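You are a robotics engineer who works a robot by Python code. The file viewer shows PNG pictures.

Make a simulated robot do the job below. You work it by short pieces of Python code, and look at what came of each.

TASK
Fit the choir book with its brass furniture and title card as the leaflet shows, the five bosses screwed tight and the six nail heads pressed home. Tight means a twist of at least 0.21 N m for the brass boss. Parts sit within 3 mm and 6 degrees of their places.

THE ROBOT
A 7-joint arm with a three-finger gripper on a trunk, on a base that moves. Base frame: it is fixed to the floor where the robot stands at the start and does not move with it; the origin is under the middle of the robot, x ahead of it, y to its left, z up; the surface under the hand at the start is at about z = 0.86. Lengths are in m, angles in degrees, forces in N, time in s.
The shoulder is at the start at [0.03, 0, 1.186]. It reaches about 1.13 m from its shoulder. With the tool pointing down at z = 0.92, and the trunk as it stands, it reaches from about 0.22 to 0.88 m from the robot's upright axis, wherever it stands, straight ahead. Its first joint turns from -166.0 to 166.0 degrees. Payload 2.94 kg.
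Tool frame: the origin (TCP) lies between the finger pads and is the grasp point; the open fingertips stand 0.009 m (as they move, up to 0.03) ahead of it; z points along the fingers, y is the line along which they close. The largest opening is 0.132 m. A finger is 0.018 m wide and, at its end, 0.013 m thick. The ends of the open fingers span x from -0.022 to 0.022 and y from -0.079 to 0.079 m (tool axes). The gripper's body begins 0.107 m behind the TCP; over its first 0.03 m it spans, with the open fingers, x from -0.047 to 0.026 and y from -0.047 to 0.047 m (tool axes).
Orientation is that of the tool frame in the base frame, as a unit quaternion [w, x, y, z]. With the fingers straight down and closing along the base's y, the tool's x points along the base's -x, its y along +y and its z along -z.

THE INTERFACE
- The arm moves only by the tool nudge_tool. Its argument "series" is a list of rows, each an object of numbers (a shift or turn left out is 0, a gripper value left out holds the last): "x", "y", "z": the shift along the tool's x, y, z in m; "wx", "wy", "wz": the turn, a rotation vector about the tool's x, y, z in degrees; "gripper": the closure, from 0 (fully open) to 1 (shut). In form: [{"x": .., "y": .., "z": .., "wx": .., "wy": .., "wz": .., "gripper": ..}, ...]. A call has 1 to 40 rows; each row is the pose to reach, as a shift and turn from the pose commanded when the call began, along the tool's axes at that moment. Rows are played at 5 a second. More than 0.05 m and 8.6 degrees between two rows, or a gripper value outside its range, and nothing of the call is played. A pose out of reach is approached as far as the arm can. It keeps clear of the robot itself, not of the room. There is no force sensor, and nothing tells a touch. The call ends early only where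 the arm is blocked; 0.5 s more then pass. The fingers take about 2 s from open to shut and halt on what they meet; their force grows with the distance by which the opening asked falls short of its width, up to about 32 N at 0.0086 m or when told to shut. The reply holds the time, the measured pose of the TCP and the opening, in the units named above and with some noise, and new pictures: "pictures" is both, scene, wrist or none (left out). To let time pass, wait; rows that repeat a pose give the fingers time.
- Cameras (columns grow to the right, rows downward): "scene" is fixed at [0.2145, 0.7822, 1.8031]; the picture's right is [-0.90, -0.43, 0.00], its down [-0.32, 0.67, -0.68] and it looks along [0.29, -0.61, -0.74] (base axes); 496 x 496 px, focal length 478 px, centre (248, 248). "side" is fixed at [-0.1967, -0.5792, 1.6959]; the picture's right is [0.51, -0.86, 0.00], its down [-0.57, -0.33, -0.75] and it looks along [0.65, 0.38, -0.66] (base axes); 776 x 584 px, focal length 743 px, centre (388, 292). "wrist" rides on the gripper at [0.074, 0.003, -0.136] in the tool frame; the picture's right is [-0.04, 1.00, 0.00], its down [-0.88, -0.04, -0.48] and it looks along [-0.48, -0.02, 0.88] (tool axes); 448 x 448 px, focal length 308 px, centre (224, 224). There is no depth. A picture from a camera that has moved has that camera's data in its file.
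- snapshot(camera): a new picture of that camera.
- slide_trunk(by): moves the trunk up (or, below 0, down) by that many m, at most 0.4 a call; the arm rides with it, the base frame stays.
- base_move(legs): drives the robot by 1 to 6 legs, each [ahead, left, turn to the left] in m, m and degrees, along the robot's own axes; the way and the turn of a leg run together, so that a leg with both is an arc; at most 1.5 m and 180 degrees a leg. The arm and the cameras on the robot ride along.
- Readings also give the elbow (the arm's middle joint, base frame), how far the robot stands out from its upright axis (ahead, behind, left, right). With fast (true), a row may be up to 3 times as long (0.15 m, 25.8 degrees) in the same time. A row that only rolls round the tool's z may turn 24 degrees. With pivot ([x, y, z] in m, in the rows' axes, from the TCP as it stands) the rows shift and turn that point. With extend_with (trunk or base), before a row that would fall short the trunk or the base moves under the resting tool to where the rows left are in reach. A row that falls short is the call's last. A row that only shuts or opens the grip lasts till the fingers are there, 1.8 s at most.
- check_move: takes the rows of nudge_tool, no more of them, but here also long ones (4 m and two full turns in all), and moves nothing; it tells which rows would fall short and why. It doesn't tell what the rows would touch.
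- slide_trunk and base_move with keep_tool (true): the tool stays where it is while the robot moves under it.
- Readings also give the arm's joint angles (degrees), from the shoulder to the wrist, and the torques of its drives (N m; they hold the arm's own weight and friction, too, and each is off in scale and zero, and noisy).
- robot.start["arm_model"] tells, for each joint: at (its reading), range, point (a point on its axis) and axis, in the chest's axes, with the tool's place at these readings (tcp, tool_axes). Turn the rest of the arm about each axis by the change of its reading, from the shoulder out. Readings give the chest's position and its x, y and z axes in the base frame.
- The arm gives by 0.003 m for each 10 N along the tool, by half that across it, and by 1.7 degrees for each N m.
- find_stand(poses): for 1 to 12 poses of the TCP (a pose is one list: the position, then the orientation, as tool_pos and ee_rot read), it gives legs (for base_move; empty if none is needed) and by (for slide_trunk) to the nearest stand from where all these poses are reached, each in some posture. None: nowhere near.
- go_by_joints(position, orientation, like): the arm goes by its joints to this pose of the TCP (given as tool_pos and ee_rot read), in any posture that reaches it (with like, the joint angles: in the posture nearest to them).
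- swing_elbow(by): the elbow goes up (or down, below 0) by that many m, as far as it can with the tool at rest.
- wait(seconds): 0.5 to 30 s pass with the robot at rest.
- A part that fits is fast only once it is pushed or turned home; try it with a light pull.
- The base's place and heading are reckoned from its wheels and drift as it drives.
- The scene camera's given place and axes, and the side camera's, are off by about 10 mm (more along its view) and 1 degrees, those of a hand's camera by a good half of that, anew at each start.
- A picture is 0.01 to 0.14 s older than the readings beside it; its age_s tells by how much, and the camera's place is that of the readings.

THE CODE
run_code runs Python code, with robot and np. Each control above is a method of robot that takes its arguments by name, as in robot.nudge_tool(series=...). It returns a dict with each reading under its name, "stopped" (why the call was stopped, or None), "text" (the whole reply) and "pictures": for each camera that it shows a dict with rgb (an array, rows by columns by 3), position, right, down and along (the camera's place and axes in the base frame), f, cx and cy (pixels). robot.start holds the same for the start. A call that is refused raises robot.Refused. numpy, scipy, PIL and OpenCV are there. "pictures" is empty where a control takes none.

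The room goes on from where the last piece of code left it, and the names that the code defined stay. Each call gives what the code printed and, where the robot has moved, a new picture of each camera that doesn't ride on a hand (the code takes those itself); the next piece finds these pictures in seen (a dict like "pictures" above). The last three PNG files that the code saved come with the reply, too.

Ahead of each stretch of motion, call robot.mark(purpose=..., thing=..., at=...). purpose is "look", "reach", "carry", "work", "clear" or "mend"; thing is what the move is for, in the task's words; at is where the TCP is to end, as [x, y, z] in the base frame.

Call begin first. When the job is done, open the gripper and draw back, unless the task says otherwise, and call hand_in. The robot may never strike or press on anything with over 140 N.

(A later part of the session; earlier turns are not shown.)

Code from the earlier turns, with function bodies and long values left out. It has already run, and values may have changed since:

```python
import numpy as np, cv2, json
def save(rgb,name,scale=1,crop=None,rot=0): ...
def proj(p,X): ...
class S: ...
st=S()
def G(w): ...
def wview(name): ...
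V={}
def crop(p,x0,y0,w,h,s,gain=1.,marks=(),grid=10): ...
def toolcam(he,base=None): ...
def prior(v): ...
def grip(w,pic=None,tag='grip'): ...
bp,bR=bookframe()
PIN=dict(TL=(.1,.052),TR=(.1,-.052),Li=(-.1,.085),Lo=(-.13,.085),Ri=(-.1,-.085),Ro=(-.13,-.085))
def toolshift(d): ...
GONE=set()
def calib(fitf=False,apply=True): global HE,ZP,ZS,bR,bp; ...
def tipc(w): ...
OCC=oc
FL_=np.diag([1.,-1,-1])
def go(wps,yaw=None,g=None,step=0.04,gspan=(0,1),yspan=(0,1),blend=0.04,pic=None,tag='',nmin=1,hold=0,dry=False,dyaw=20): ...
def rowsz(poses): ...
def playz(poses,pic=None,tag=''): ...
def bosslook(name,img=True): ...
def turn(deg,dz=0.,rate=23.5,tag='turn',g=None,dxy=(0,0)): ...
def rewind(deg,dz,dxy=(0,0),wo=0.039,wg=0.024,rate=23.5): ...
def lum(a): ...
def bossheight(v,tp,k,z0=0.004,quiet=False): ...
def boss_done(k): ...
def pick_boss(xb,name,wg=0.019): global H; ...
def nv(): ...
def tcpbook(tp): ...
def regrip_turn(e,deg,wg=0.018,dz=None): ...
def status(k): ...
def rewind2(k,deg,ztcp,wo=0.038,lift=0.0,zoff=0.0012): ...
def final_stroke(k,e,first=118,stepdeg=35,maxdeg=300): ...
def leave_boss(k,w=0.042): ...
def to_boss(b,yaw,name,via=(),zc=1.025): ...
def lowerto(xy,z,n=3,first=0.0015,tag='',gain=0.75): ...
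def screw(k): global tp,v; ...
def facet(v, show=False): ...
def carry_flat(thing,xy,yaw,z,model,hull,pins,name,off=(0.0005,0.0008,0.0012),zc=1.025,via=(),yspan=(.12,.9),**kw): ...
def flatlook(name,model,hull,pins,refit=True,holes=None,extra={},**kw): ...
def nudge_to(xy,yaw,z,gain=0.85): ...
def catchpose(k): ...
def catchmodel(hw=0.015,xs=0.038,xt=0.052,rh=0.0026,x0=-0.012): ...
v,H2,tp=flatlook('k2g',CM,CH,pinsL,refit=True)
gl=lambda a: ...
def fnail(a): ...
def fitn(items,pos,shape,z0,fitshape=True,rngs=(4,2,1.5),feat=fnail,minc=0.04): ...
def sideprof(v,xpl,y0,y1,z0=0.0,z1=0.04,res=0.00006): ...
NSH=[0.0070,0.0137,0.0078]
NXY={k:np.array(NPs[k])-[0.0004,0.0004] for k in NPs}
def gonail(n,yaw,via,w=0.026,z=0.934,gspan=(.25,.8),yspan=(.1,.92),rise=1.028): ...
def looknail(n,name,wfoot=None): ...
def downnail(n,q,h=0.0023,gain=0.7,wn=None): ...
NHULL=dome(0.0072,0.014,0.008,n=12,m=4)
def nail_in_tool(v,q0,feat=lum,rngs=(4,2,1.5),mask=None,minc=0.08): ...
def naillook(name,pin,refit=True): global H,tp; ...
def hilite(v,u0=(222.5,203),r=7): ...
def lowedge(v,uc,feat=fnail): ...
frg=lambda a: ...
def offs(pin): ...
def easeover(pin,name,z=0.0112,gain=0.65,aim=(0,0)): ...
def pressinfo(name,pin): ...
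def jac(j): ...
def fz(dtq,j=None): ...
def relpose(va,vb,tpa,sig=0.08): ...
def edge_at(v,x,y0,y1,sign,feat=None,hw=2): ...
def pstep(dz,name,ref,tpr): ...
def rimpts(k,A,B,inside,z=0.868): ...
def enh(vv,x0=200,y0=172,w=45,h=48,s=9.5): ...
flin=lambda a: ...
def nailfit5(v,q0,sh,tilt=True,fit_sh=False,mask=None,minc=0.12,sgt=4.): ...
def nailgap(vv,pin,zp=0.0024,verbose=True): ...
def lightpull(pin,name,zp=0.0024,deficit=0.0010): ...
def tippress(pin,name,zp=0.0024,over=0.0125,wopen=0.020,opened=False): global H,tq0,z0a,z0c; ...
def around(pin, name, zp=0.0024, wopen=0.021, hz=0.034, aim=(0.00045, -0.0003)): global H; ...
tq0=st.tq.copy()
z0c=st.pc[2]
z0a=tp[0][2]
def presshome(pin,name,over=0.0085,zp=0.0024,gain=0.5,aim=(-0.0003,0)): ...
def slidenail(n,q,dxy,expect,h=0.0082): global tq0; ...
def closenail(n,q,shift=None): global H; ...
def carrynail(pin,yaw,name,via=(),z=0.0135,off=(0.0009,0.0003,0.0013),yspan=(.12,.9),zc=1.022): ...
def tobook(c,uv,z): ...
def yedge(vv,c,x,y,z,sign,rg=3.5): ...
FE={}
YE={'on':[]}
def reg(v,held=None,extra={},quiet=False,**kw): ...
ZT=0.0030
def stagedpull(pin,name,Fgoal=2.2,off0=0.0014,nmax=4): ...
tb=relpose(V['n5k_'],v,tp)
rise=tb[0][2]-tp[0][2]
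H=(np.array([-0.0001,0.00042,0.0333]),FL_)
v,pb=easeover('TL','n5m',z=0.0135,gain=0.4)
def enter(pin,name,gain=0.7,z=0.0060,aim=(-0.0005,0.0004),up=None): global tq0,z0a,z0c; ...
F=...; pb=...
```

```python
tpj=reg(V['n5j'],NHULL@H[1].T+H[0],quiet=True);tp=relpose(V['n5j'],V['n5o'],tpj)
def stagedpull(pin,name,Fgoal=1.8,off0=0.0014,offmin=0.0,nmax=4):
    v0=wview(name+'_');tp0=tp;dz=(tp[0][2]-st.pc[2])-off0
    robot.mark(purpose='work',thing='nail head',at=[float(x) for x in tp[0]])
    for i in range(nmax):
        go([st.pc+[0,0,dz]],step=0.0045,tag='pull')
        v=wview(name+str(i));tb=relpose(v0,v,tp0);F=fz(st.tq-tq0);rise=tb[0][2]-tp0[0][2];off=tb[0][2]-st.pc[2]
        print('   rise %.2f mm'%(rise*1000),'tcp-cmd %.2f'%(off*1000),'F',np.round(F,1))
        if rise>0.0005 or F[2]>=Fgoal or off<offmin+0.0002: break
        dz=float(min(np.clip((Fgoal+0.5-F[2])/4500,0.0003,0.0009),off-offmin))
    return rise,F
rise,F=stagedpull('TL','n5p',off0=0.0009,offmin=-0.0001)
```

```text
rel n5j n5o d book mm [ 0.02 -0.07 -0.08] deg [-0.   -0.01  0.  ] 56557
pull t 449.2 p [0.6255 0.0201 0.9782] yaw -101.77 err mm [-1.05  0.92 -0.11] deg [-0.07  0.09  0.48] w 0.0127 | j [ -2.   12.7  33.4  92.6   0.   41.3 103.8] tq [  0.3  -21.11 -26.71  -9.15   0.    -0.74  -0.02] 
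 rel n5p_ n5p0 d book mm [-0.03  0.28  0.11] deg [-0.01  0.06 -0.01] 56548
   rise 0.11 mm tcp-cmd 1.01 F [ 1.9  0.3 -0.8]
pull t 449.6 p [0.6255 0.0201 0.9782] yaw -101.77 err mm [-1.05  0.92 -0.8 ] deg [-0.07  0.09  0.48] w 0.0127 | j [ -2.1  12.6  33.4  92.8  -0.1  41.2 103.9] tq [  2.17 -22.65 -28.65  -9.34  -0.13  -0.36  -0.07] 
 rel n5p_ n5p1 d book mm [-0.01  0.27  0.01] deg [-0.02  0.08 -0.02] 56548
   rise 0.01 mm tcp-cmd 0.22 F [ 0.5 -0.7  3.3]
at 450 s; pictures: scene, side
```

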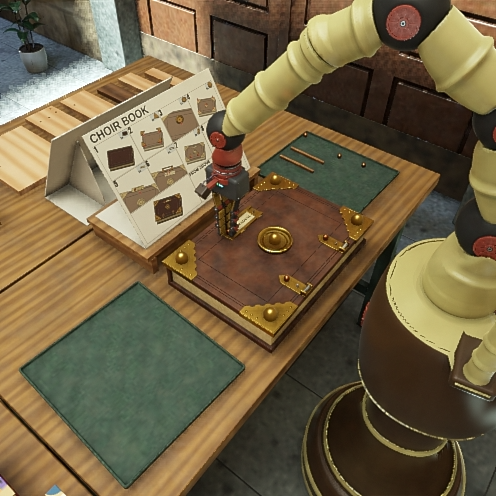

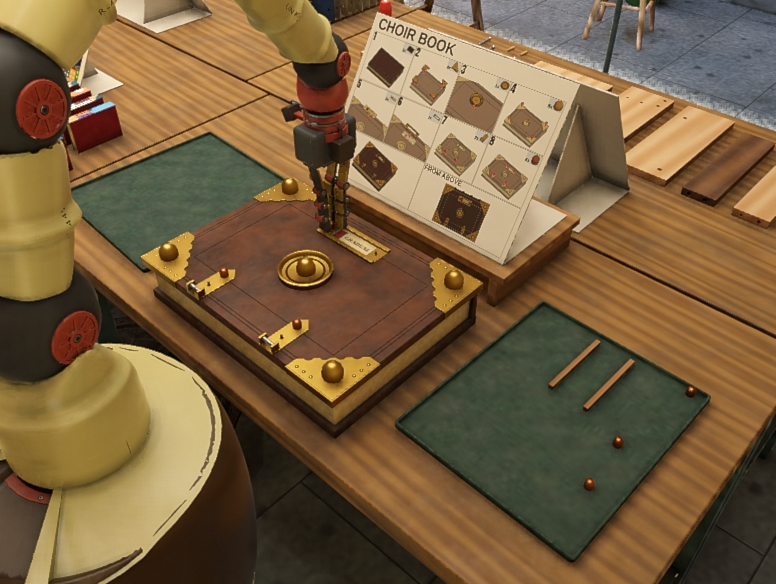

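```python
def release(pin,name,ref,zp,w=0.0175):
    robot.mark(purpose='clear',thing='nail head',at=[float(st.pc[0]),float(st.pc[1]),1.02])
    tp0=tp;grip(w);v=wview(name);tb=relpose(V[ref],v,tp0);z=nailgap(v,pin,zp);print('F',np.round(fz(st.tq-tq0),1))
    save(np.hstack([crop(V[k],180,160,80,65,8,1.6) for k in (ref,name)]),'a.png');return z
z=release('TL','n5q','n5p_',ZT,w=0.0166)
```

```text
grip t 450.8 p [0.6267 0.02   0.9808] yaw -102.34 err mm [0.15 0.82 1.8 ] deg [-0.13  0.34 -0.09] w 0.0166 | j [ -2.   12.6  33.3  92.7  -0.1  41.5 104.4] tq [  1.17 -21.1  -25.84  -8.27  -0.02   0.03  -0.06] 
 rel n5p_ n5q d book mm [0.87 0.04 1.35] deg [ 0.21  0.61 -0.41] 56051
  n5q low 210.59 z if on axis 2.19 tcp-pin [ 0.3   0.15 37.67]
F [-0.4 -0.   0.1]
at 451 s; pictures: scene, side, a.png
```

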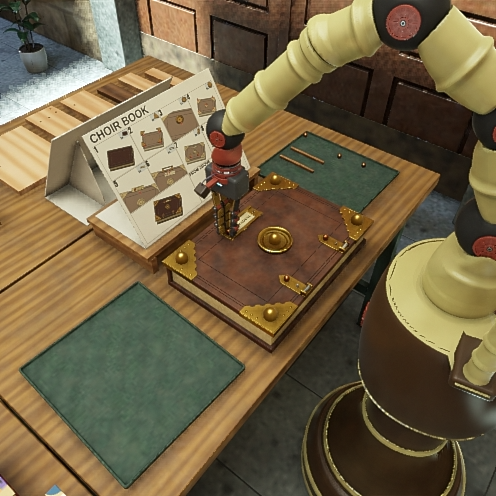

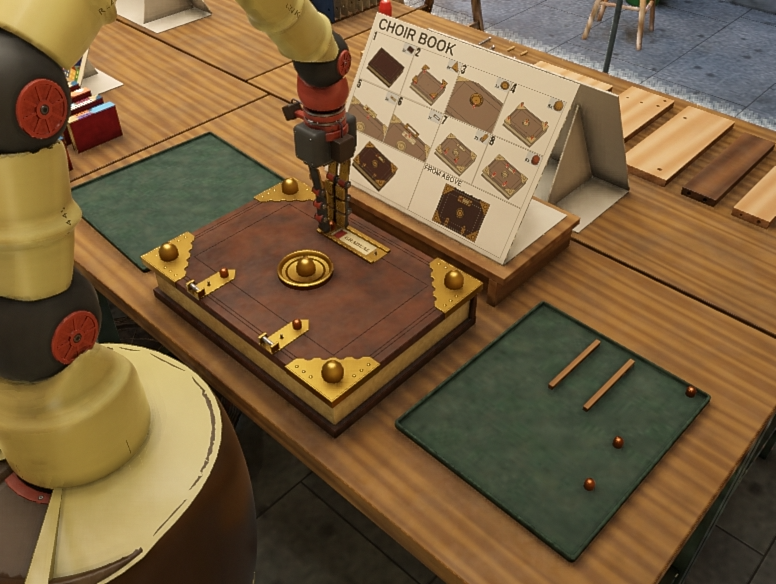

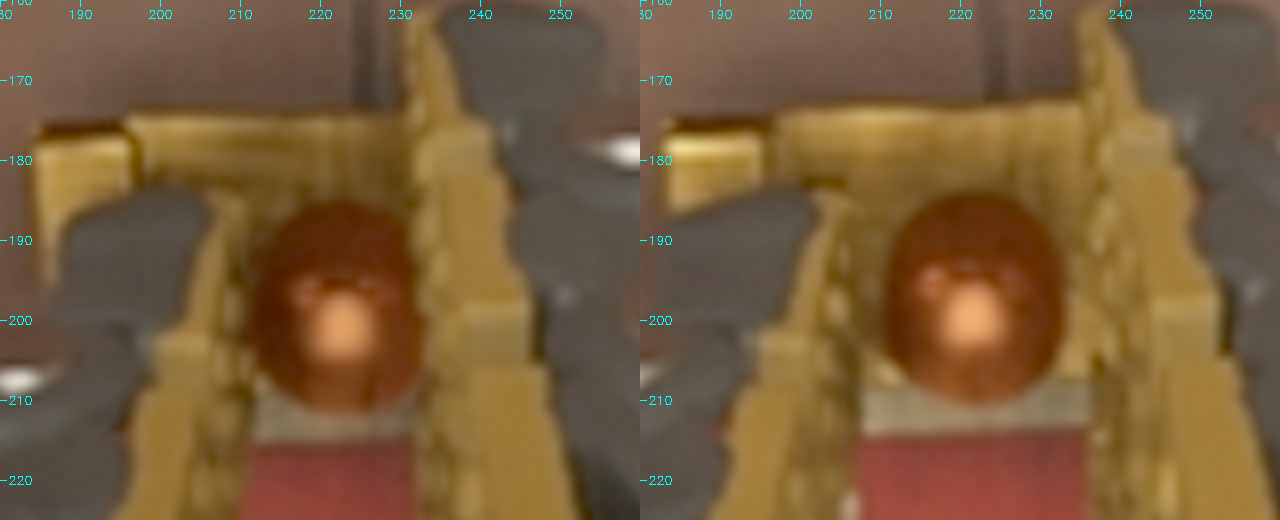

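```python
GONE.add('pTL');YE['on']=[]
def gonail(n,yaw,via,w=0.026,z=0.932,gspan=(.15,.6),yspan=(.1,.92),rise=1.028):
    xy=NXY[n];t=np.r_[xy-[0.0006,0.0003],z]
    w_=[np.r_[st.pc[:2],rise]]+list(via)+[np.r_[t[:2],z+0.04],t];kw=dict(yaw=yaw,g=G(w),step=0.045,yspan=yspan,gspan=gspan,blend=0.035,dyaw=8.3)
    chk=go(w_,dry=True,**kw);assert chk.startswith('every row'),chk
    robot.mark(purpose='reach',thing='nail head',at=[float(xy[0]),float(xy[1]),0.898])
    go(w_,**kw)
    return looknail(n,n+'a')
v,q=gonail('n2',-103.5,[np.r_[0.585,-0.30,1.022]],w=0.0205)
```

```text
t 455.4 p [ 0.648  -0.5959  0.9345] yaw -103.23 err mm [0.03 0.45 2.5 ] deg [-0.23  0.11  0.26] w 0.0208 | j [46.3 59.7 12.2 41.1 -0.1 66.4 57. ] tq [  1.19 -34.01 -32.6  -10.77   0.     0.14  -0.03] 
 nails n 36 med 0.41 shape [ 7.  13.7  7.8]
nail [ 0.6473 -0.5973] in tool [-1.16 -0.84 71.85] tips above tray 39.5
at 455 s; pictures: scene, side, a.png
```

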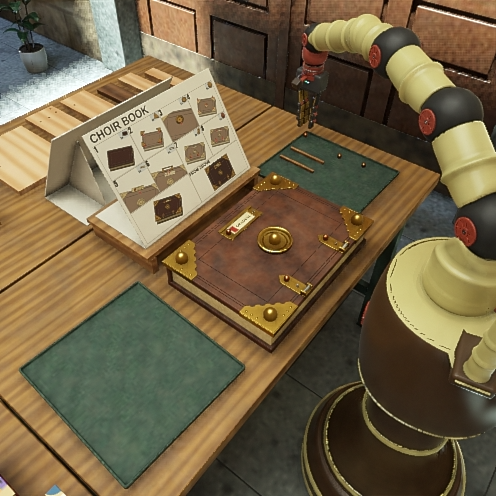

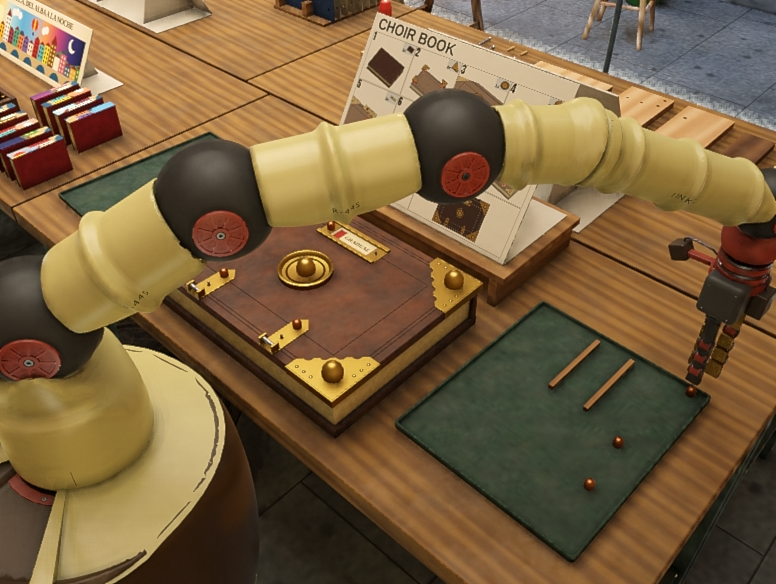

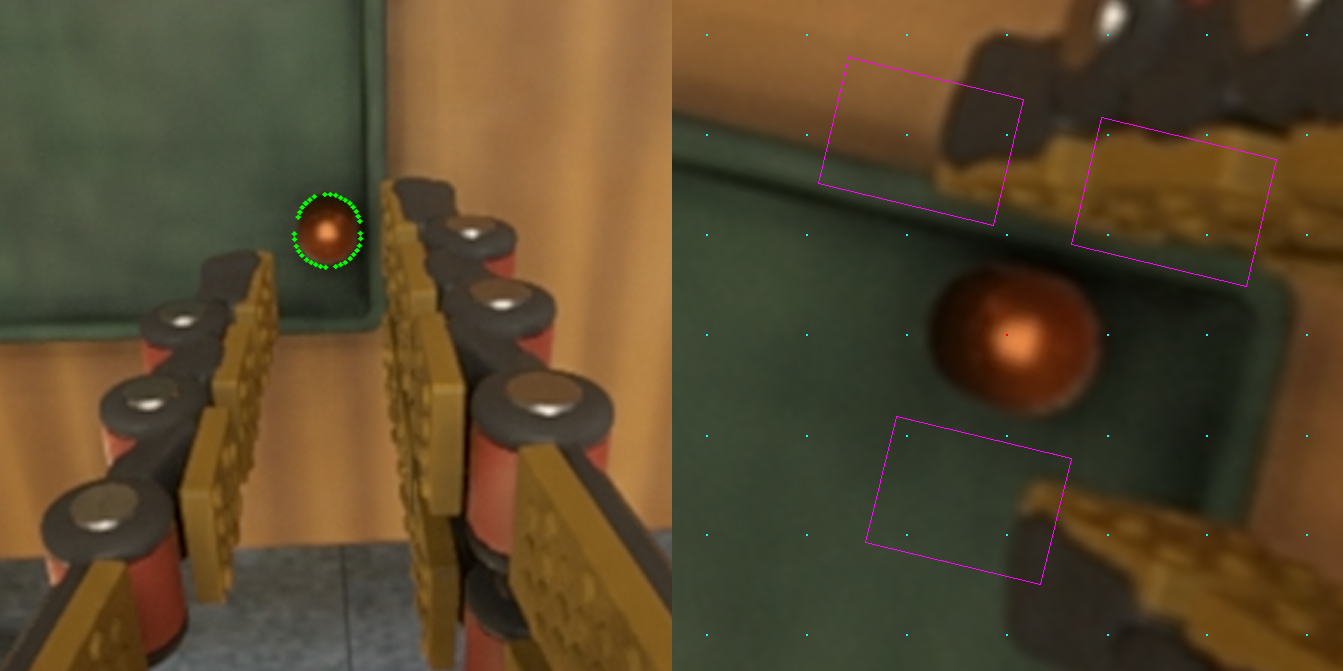

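```python
def slidenail(n,q,dxy,expect,h=0.0078,sink=0.0022):
    global tq0
    tq0=st.tq.copy();dz=q[2]-tipc(st.w)-h;c=[0.5*(q[0]+0.0007),0.5*(q[1]-0.0005)]
    a=toolshift([*c,0.55*dz]);b=toolshift([*c,0.9*dz]);b2=toolshift([*c,dz]);dy=st.Rc@np.r_[dxy,0]
    ps=[(a,st.yaw,None),(b,st.yaw,None),(b2,st.yaw,None)]+[(b2+dy*f-[0,0,sink*s],st.yaw,None) for f,s in ((0.2,0),(0.42,0.1),(0.66,0.6),(0.88,1),(1.0,1))]
    chk=robot.check_move(series=rowsz(ps))['text'];assert chk.startswith('every row'),chk
    robot.mark(purpose='work',thing='nail head',at=[float(x) for x in ps[-1][0]])
    playz(ps,tag='slide');print(np.round(fz(st.tq-tq0),1))
    NXY[n]=(prior(wview('tmp'))[0]+st.Rc@np.r_[expect,0])[:2]
    return looknail(n,n+'b')
v,q=slidenail('n2',q,(0.0042,-0.0215),(-0.0008,0.0048))
```

```text
slide t 457.3 p [ 0.6279 -0.5861  0.9001] yaw -103.24 err mm [0.56 1.21 2.  ] deg [-0.25 -0.05  0.26] w 0.0208 | j [46.9 56.8 16.2 46.  -0.1 60.5 56.4] tq [  0.92 -33.73 -31.55 -10.11   0.03   0.02  -0.02] 
[ 0.1  0.1 -1.2]
 nails n 26 med 0.20 shape [ 7.  13.7  7.8]
nail [ 0.6324 -0.5883] in tool [-0.93  4.36 36.93] tips above tray 4.6
at 457 s; pictures: scene, side, a.png
```

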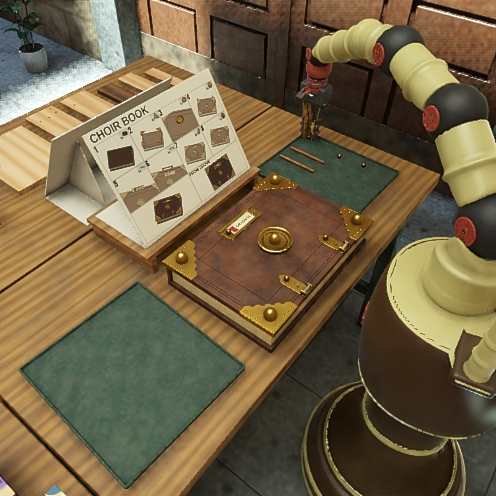

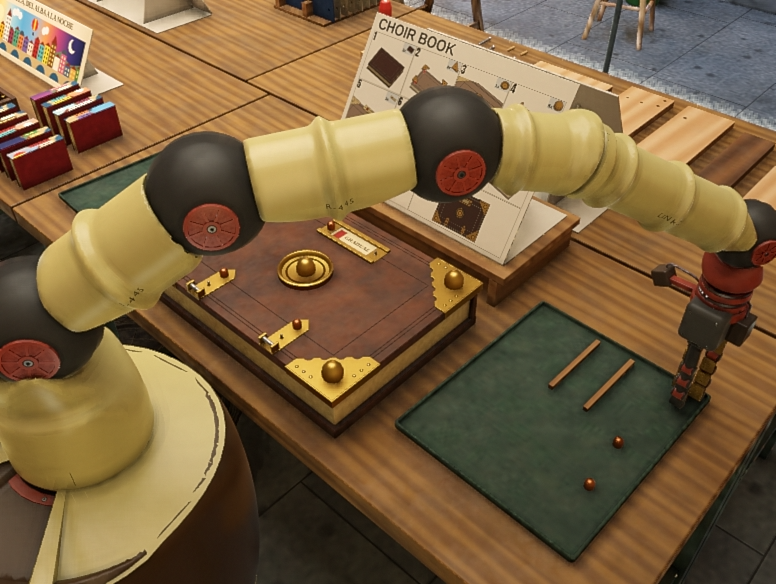

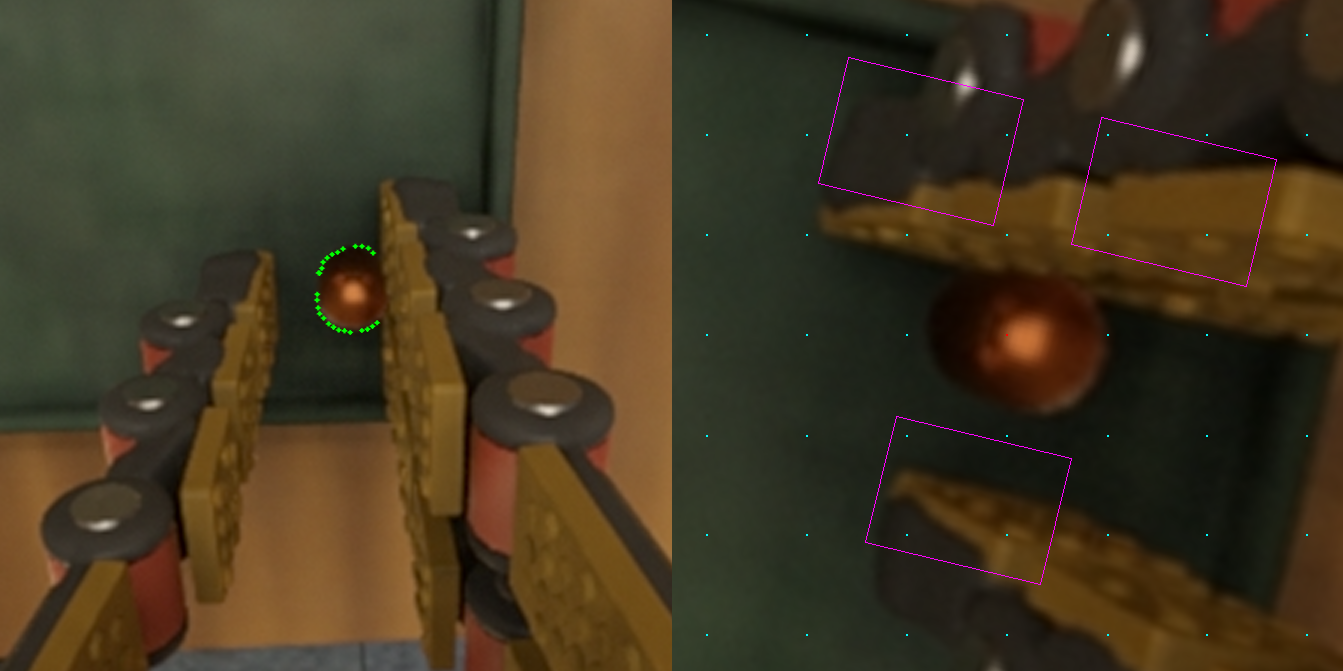

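```python
t=toolshift([0,0.0032,0.0011])
robot.mark(purpose='reach',thing='nail head',at=[float(x) for x in t])
playz([(t,st.yaw,None),(t,st.yaw,G(0.0168))]);print(np.round(fz(st.tq-tq0),1))
v,q=looknail('n2','n2c')
```

```text
t 458.3 p [ 0.633  -0.586   0.8994] yaw -103.23 err mm [2.55 2.06 2.4 ] deg [-0.14  0.18  0.26] w 0.0163 | j [46.8 57.8 15.6 44.9 -0.1 61.4 56.6] tq [  1.41 -33.46 -32.07 -10.48   0.05   0.18  -0.09] 
[ 0.   0.2 -0.7]
 nails n 29 med 0.30 shape [ 7.  13.7  7.8]
nail [ 0.6331 -0.5884] in tool [-1.36  0.62 36.7 ] tips above tray 4.6
at 458 s; pictures: scene, side, a.png
```

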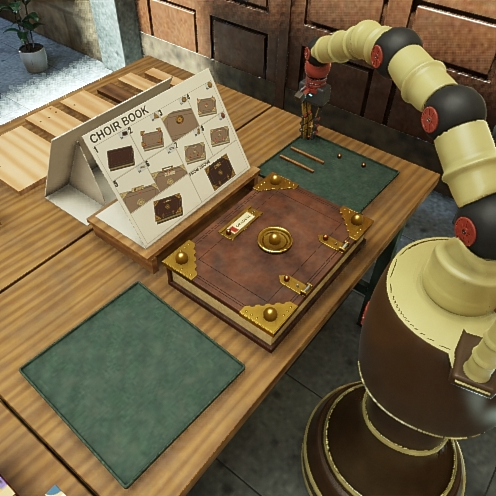

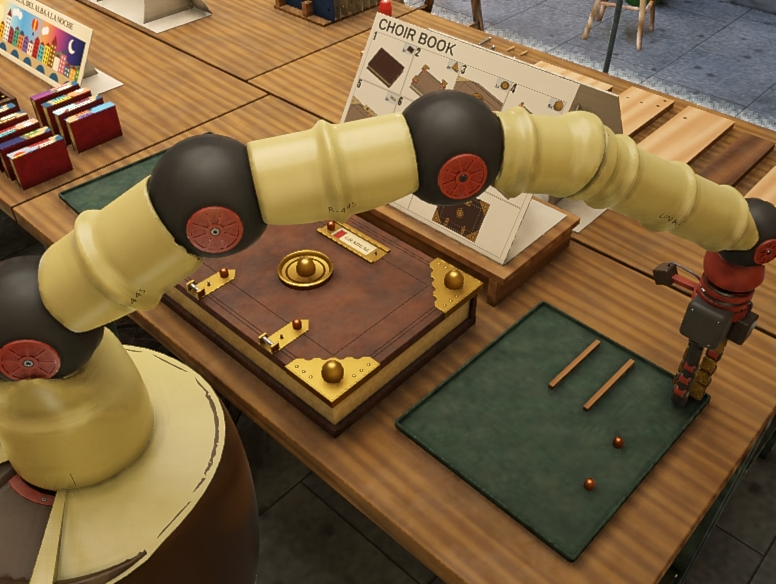

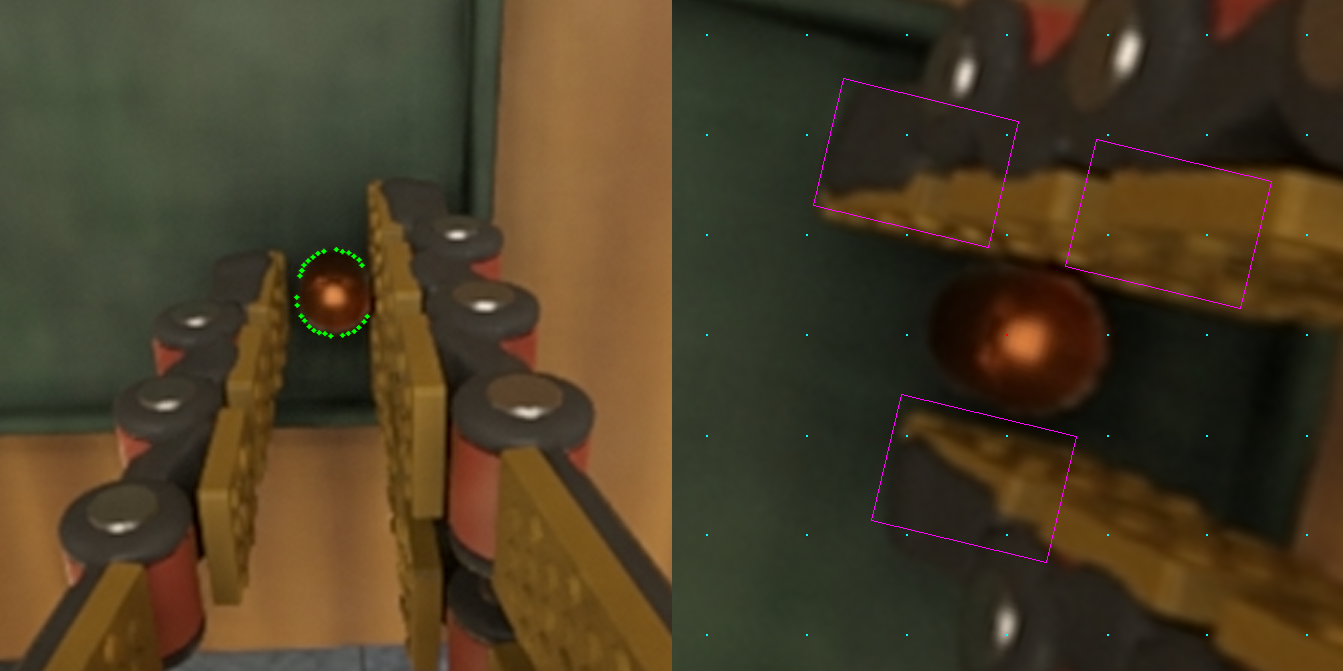

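```python
t=toolshift([-0.0003,0,0.0017]);playz([(t,st.yaw,None)])
v,q=looknail('n2','n2d')
if q[2]<0.0358: print(closenail('n2',q))
```

```text
t 458.8 p [ 0.6311 -0.5872  0.8988] yaw -103.23 err mm [0.72 1.15 3.5 ] deg [-0.14  0.18  0.26] w 0.0163 | j [46.8 58.1 15.5 44.7 -0.1 61.5 56.6] tq [  1.24 -34.27 -32.   -10.34   0.04  -0.03  -0.1 ] 
 nails n 28 med 0.41 shape [ 7.  13.7  7.8]
nail [ 0.6326 -0.5881] in tool [-0.5   0.59 35.39] tips above tray 3.3
grip t 459.7 p [ 0.6316 -0.5868  0.8985] yaw -103.23 err mm [1.22 1.55 3.2 ] deg [0.04 0.32 0.26] w 0.0125 | j [46.8 58.2 15.4 44.6 -0.1 61.6 56.6] tq [  0.95 -33.91 -31.79 -10.34   0.     0.06  -0.04] 
low 211.65 213.1 z by low 33.69 by pose 35.24 H [-0.62  0.42 34.24] w 0.0125 F [-0.2  0.  -0.2]
True
at 460 s; pictures: scene, side, a.png
```

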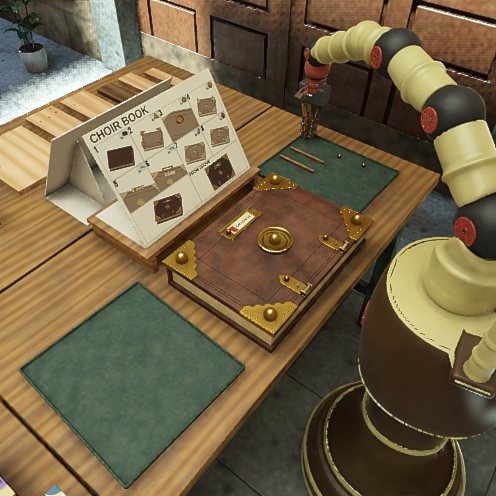

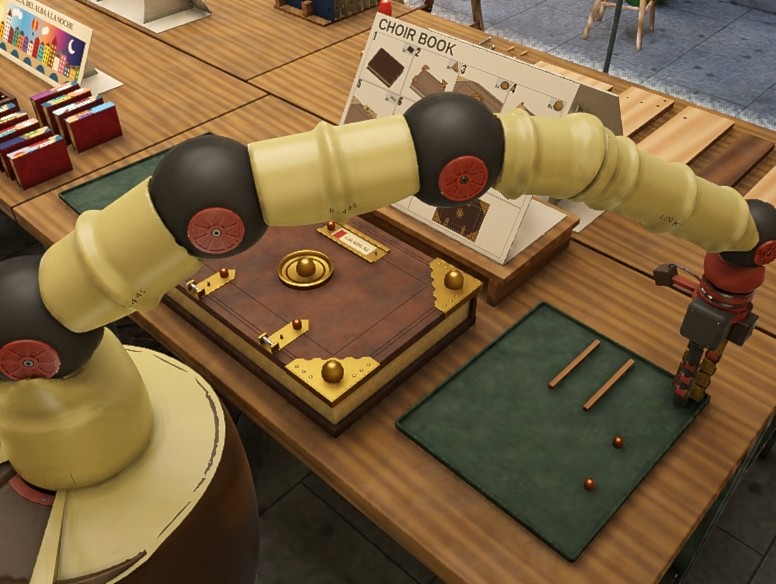

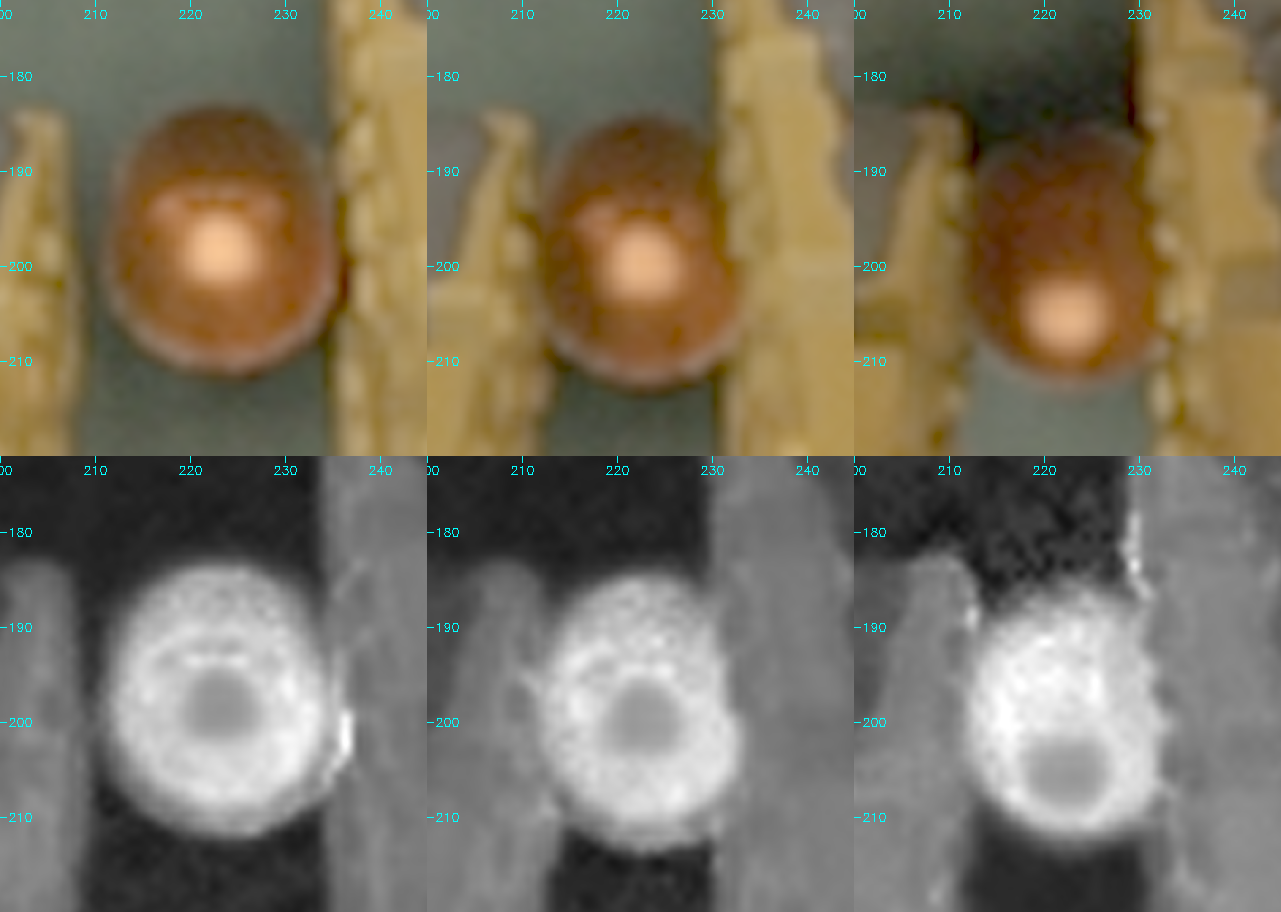

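```python
OCC.append(NHULL+[*PIN['TL'],0.003])
YE['on']=[FE['red'],FE['winR']]
v,pb=carrynail('TR',-102.25,'n2e',off=(0.0002,0.0003,0.0020),z=0.0130);print(hilite(v,(222.5,200)))
```

```text
t 464.2 p [ 0.6042 -0.0802  0.9905] yaw -101.93 err mm [-0.01  1.67  2.23] deg [-0.16  0.02  0.32] w 0.0125 | j [ 8.8  9.5 34.1 95.1 -0.1 41.  93.2] tq [  0.31 -19.4  -25.99  -8.54  -0.05   0.17   0.  ] 
 reg n2e n 161 med 0.10 {} -prior [-0.28  0.33 -0.4 ] [0.03 0.02 0.01] sd [0.13 0.43 0.35] -cmd [0.66 1.57 1.81]
   y marks [ 0.26 -0.49]
nail base - pin (book) mm [ 0.17  1.39 12.81]
low 209.89902336125908
[222.6191 199.9942]
at 464 s; pictures: scene, side, b.png
```

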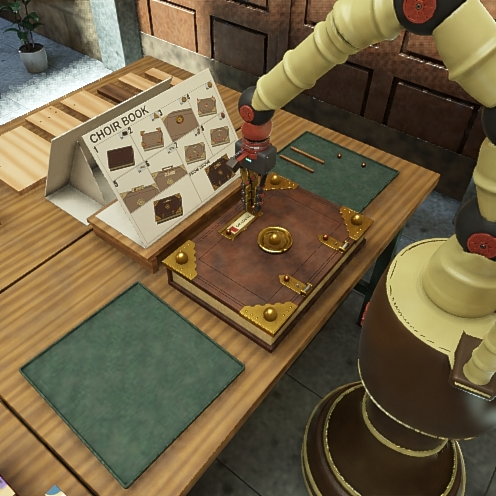

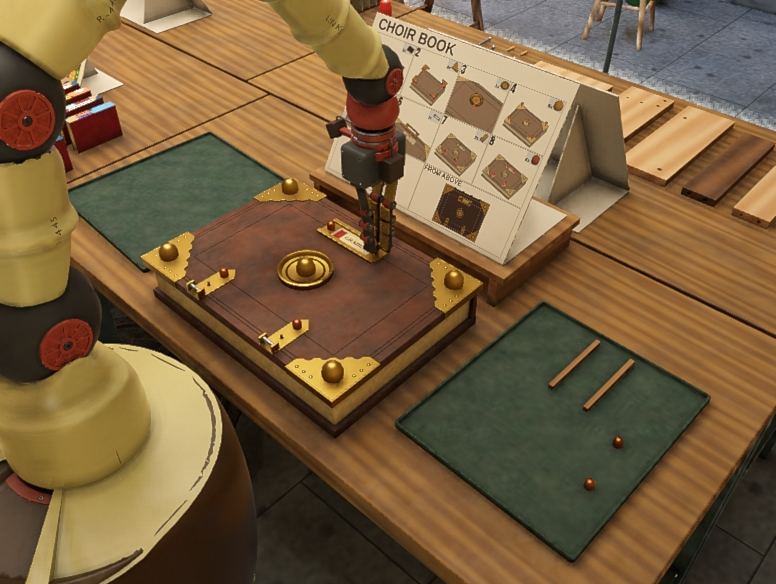

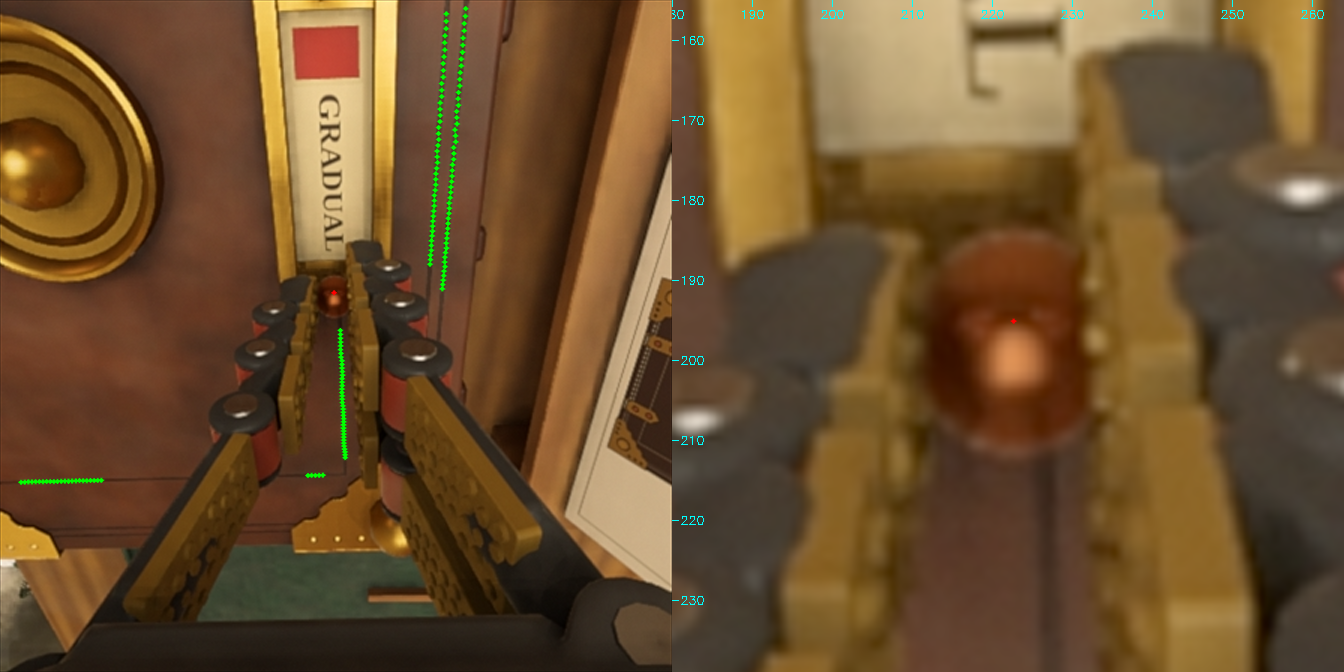

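```python
H=(np.array([0.0,0.00042,0.0343]),FL_);print(offs('TR')*1000)
v,pb=easeover('TR','n2f',z=0.0118,gain=0.6)
```

```text
[ 0.164   2.0065 12.751 ]
d [-0.35 -1.16 -0.95]
 t 465.3 p [ 0.6033 -0.0824  0.9892] yaw -101.93 err mm [-0.55  0.63  1.88] deg [-0.16  0.02  0.32] w 0.0125 | j [ 8.9  9.4 34.2 95.3 -0.1 40.8 93.1] tq [  1.56 -20.15 -25.59  -8.3    0.05  -0.02  -0.09] 
 reg n2f n 164 med 0.10 {} -prior [-0.16  0.42 -0.44] [0.03 0.01 0.01] sd [0.13 0.42 0.35] -cmd [-0.42  1.8   1.58]
   y marks [ 0.24 -0.84]
nail base - pin (book) mm [-1.04  1.05 11.57]
at 465 s; pictures: scene, side, b.png
```

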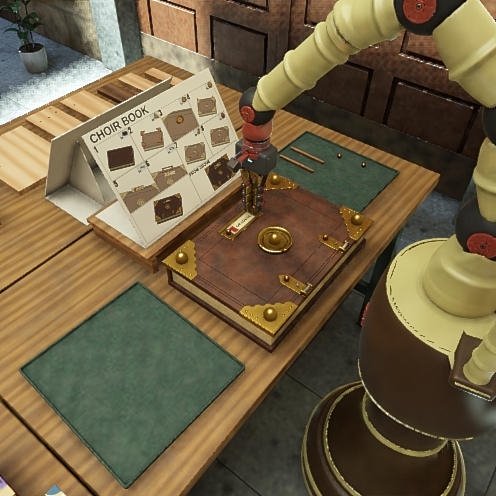

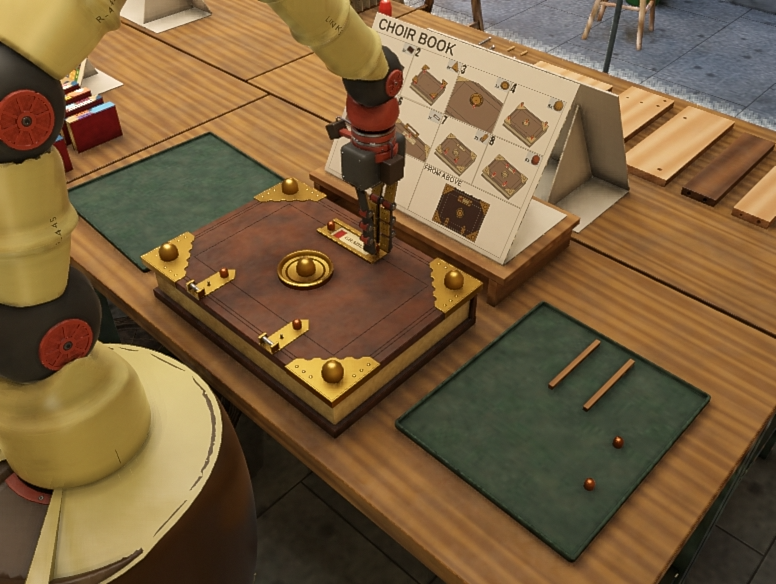

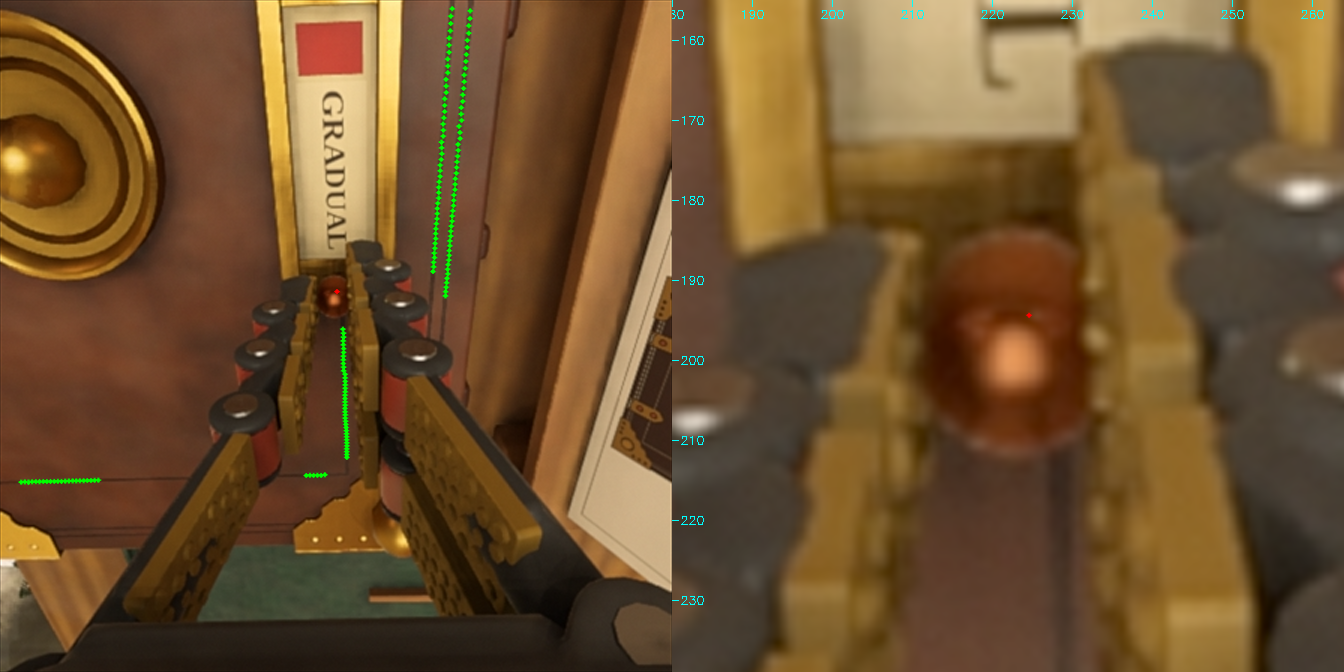

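```python
YE['on']=[FE['red']]
v,pb=naillook(v,'TR',refit=False)
v,pb=easeover('TR','n2g',z=0.0114,gain=0.6)
```

```text
reg n2f n 164 med 0.10 {} -prior [-0.16  0.42 -0.44] [0.03 0.01 0.01] sd [0.13 0.42 0.35] -cmd [-0.42  1.8   1.58]
   y marks [0.24]
nail base - pin (book) mm [-1.04  0.44 11.57]
d [ 0.56 -0.39 -0.17]
 t 465.6 p [ 0.6033 -0.0826  0.9893] yaw -101.93 err mm [-1.11  0.82  2.15] deg [-0.16  0.02  0.32] w 0.0125 | j [ 8.9  9.4 34.2 95.2 -0.1 40.9 93.1] tq [  1.14 -20.3  -26.08  -8.55  -0.01   0.16  -0.06] 
 reg n2g n 166 med 0.10 {} -prior [-0.24  0.39 -0.47] [0.02 0.01 0.01] sd [0.13 0.42 0.35] -cmd [-1.    1.97  1.77]
   y marks [0.07]
nail base - pin (book) mm [-1.03  0.38 11.59]
at 466 s; pictures: scene, side, b.png
```

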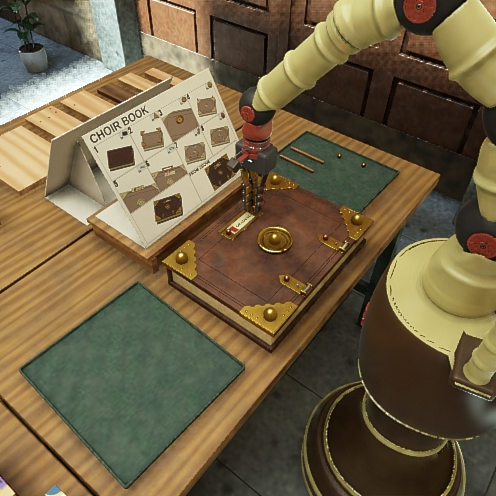

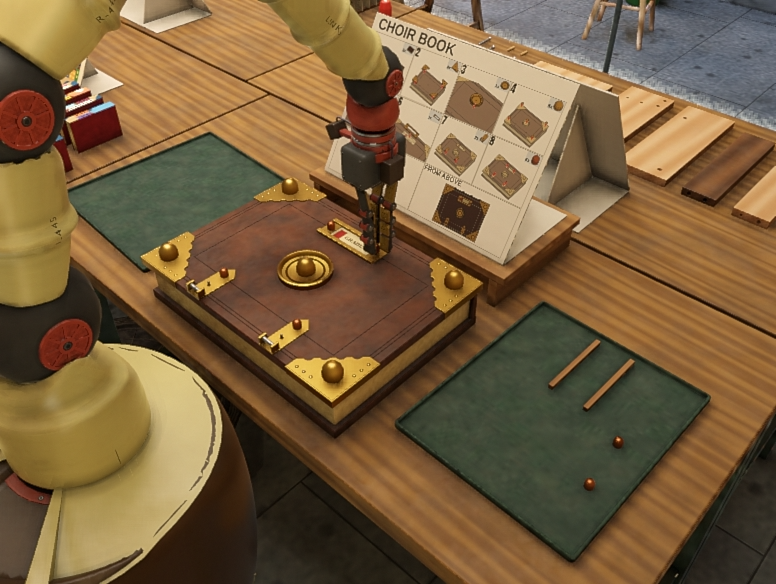

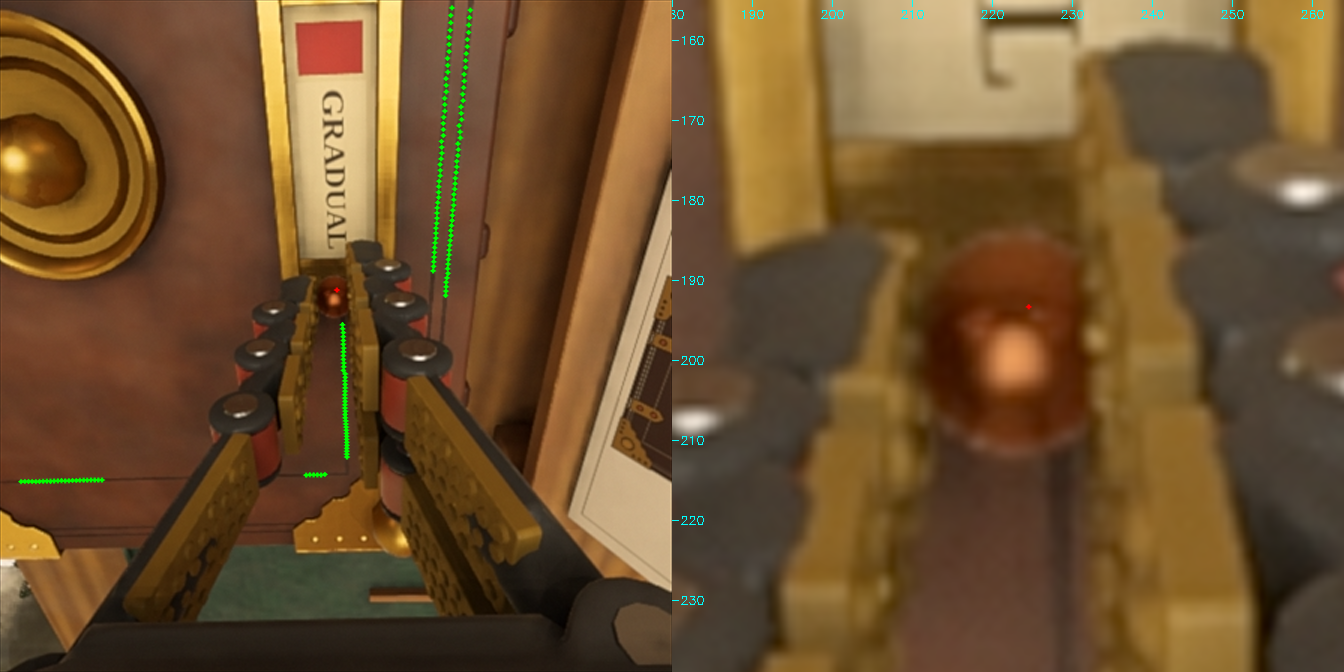

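```python
pb,F=enter('TR','n2h',gain=0.0,z=0.0062,aim=(0,0))
if pb[2]<0.0080 and F[2]>-3 and np.abs(offs('TR')[:2]).max()<0.0009: pb,F=presshome('TR','n2i',zp=0.0027,aim=(-0.0001,0),over=0.0068)
save(np.hstack([crop(V[k],195,160,55,65,8,1.6) for k in ('n2h','n2i') if k in V]),'a.png')
```

```text
t 466.6 p [ 0.6024 -0.081   0.9836] yaw -101.93 err mm [-2.01  2.42  1.84] deg [-0.16  0.02  0.32] w 0.0125 | j [ 8.9  9.8 34.4 95.1 -0.1 40.4 93. ] tq [  1.04 -20.45 -25.8   -8.02   0.    -0.01  -0.06] 
 reg n2h n 163 med 0.10 {} -prior [ 0.6  -0.13  0.07] [ 0.02  0.03 -0.  ] sd [0.13 0.43 0.34] -cmd [-0.42  1.73  2.55]
   y marks [0.28]
nail base - pin (book) mm [-0.39  0.03  6.98]
F [ 0.   0.1 -0.7] hl [222.5731 199.9356]
 t 467.7 p [ 0.6039 -0.0822  0.9797] yaw -101.93 err mm [-0.65  1.26  9.03] deg [-0.09 -0.07  0.32] w 0.0125 | j [ 9.  10.5 34.6 94.7  0.  40.  92.9] tq [  1.42 -12.11 -16.08  -5.63  -0.13  -1.19   0.08] 
 reg n2i n 158 med 0.11 {} -prior [-0.65  0.56 -0.65] [ 0.03  0.   -0.01] sd [0.12 0.42 0.34] -cmd [-0.32  1.66  9.99]
   y marks [-0.1]
nail base - pin (book) mm [-0.06  0.45  3.34]
lag mm 7.44 -> 24.8 N hl [222.5397 199.713 ] low 209.76302759712368 dtq [ 0.33  8.26  9.86  2.66 -0.12 -1.26  0.14] w 0.0125
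F [  4.6  -1.4 -20.6]
  n2i low 209.83 z if on axis 0.40 tcp-pin [-0.57  0.44 37.64]
at 468 s; pictures: scene, side, b.png, a.png
```

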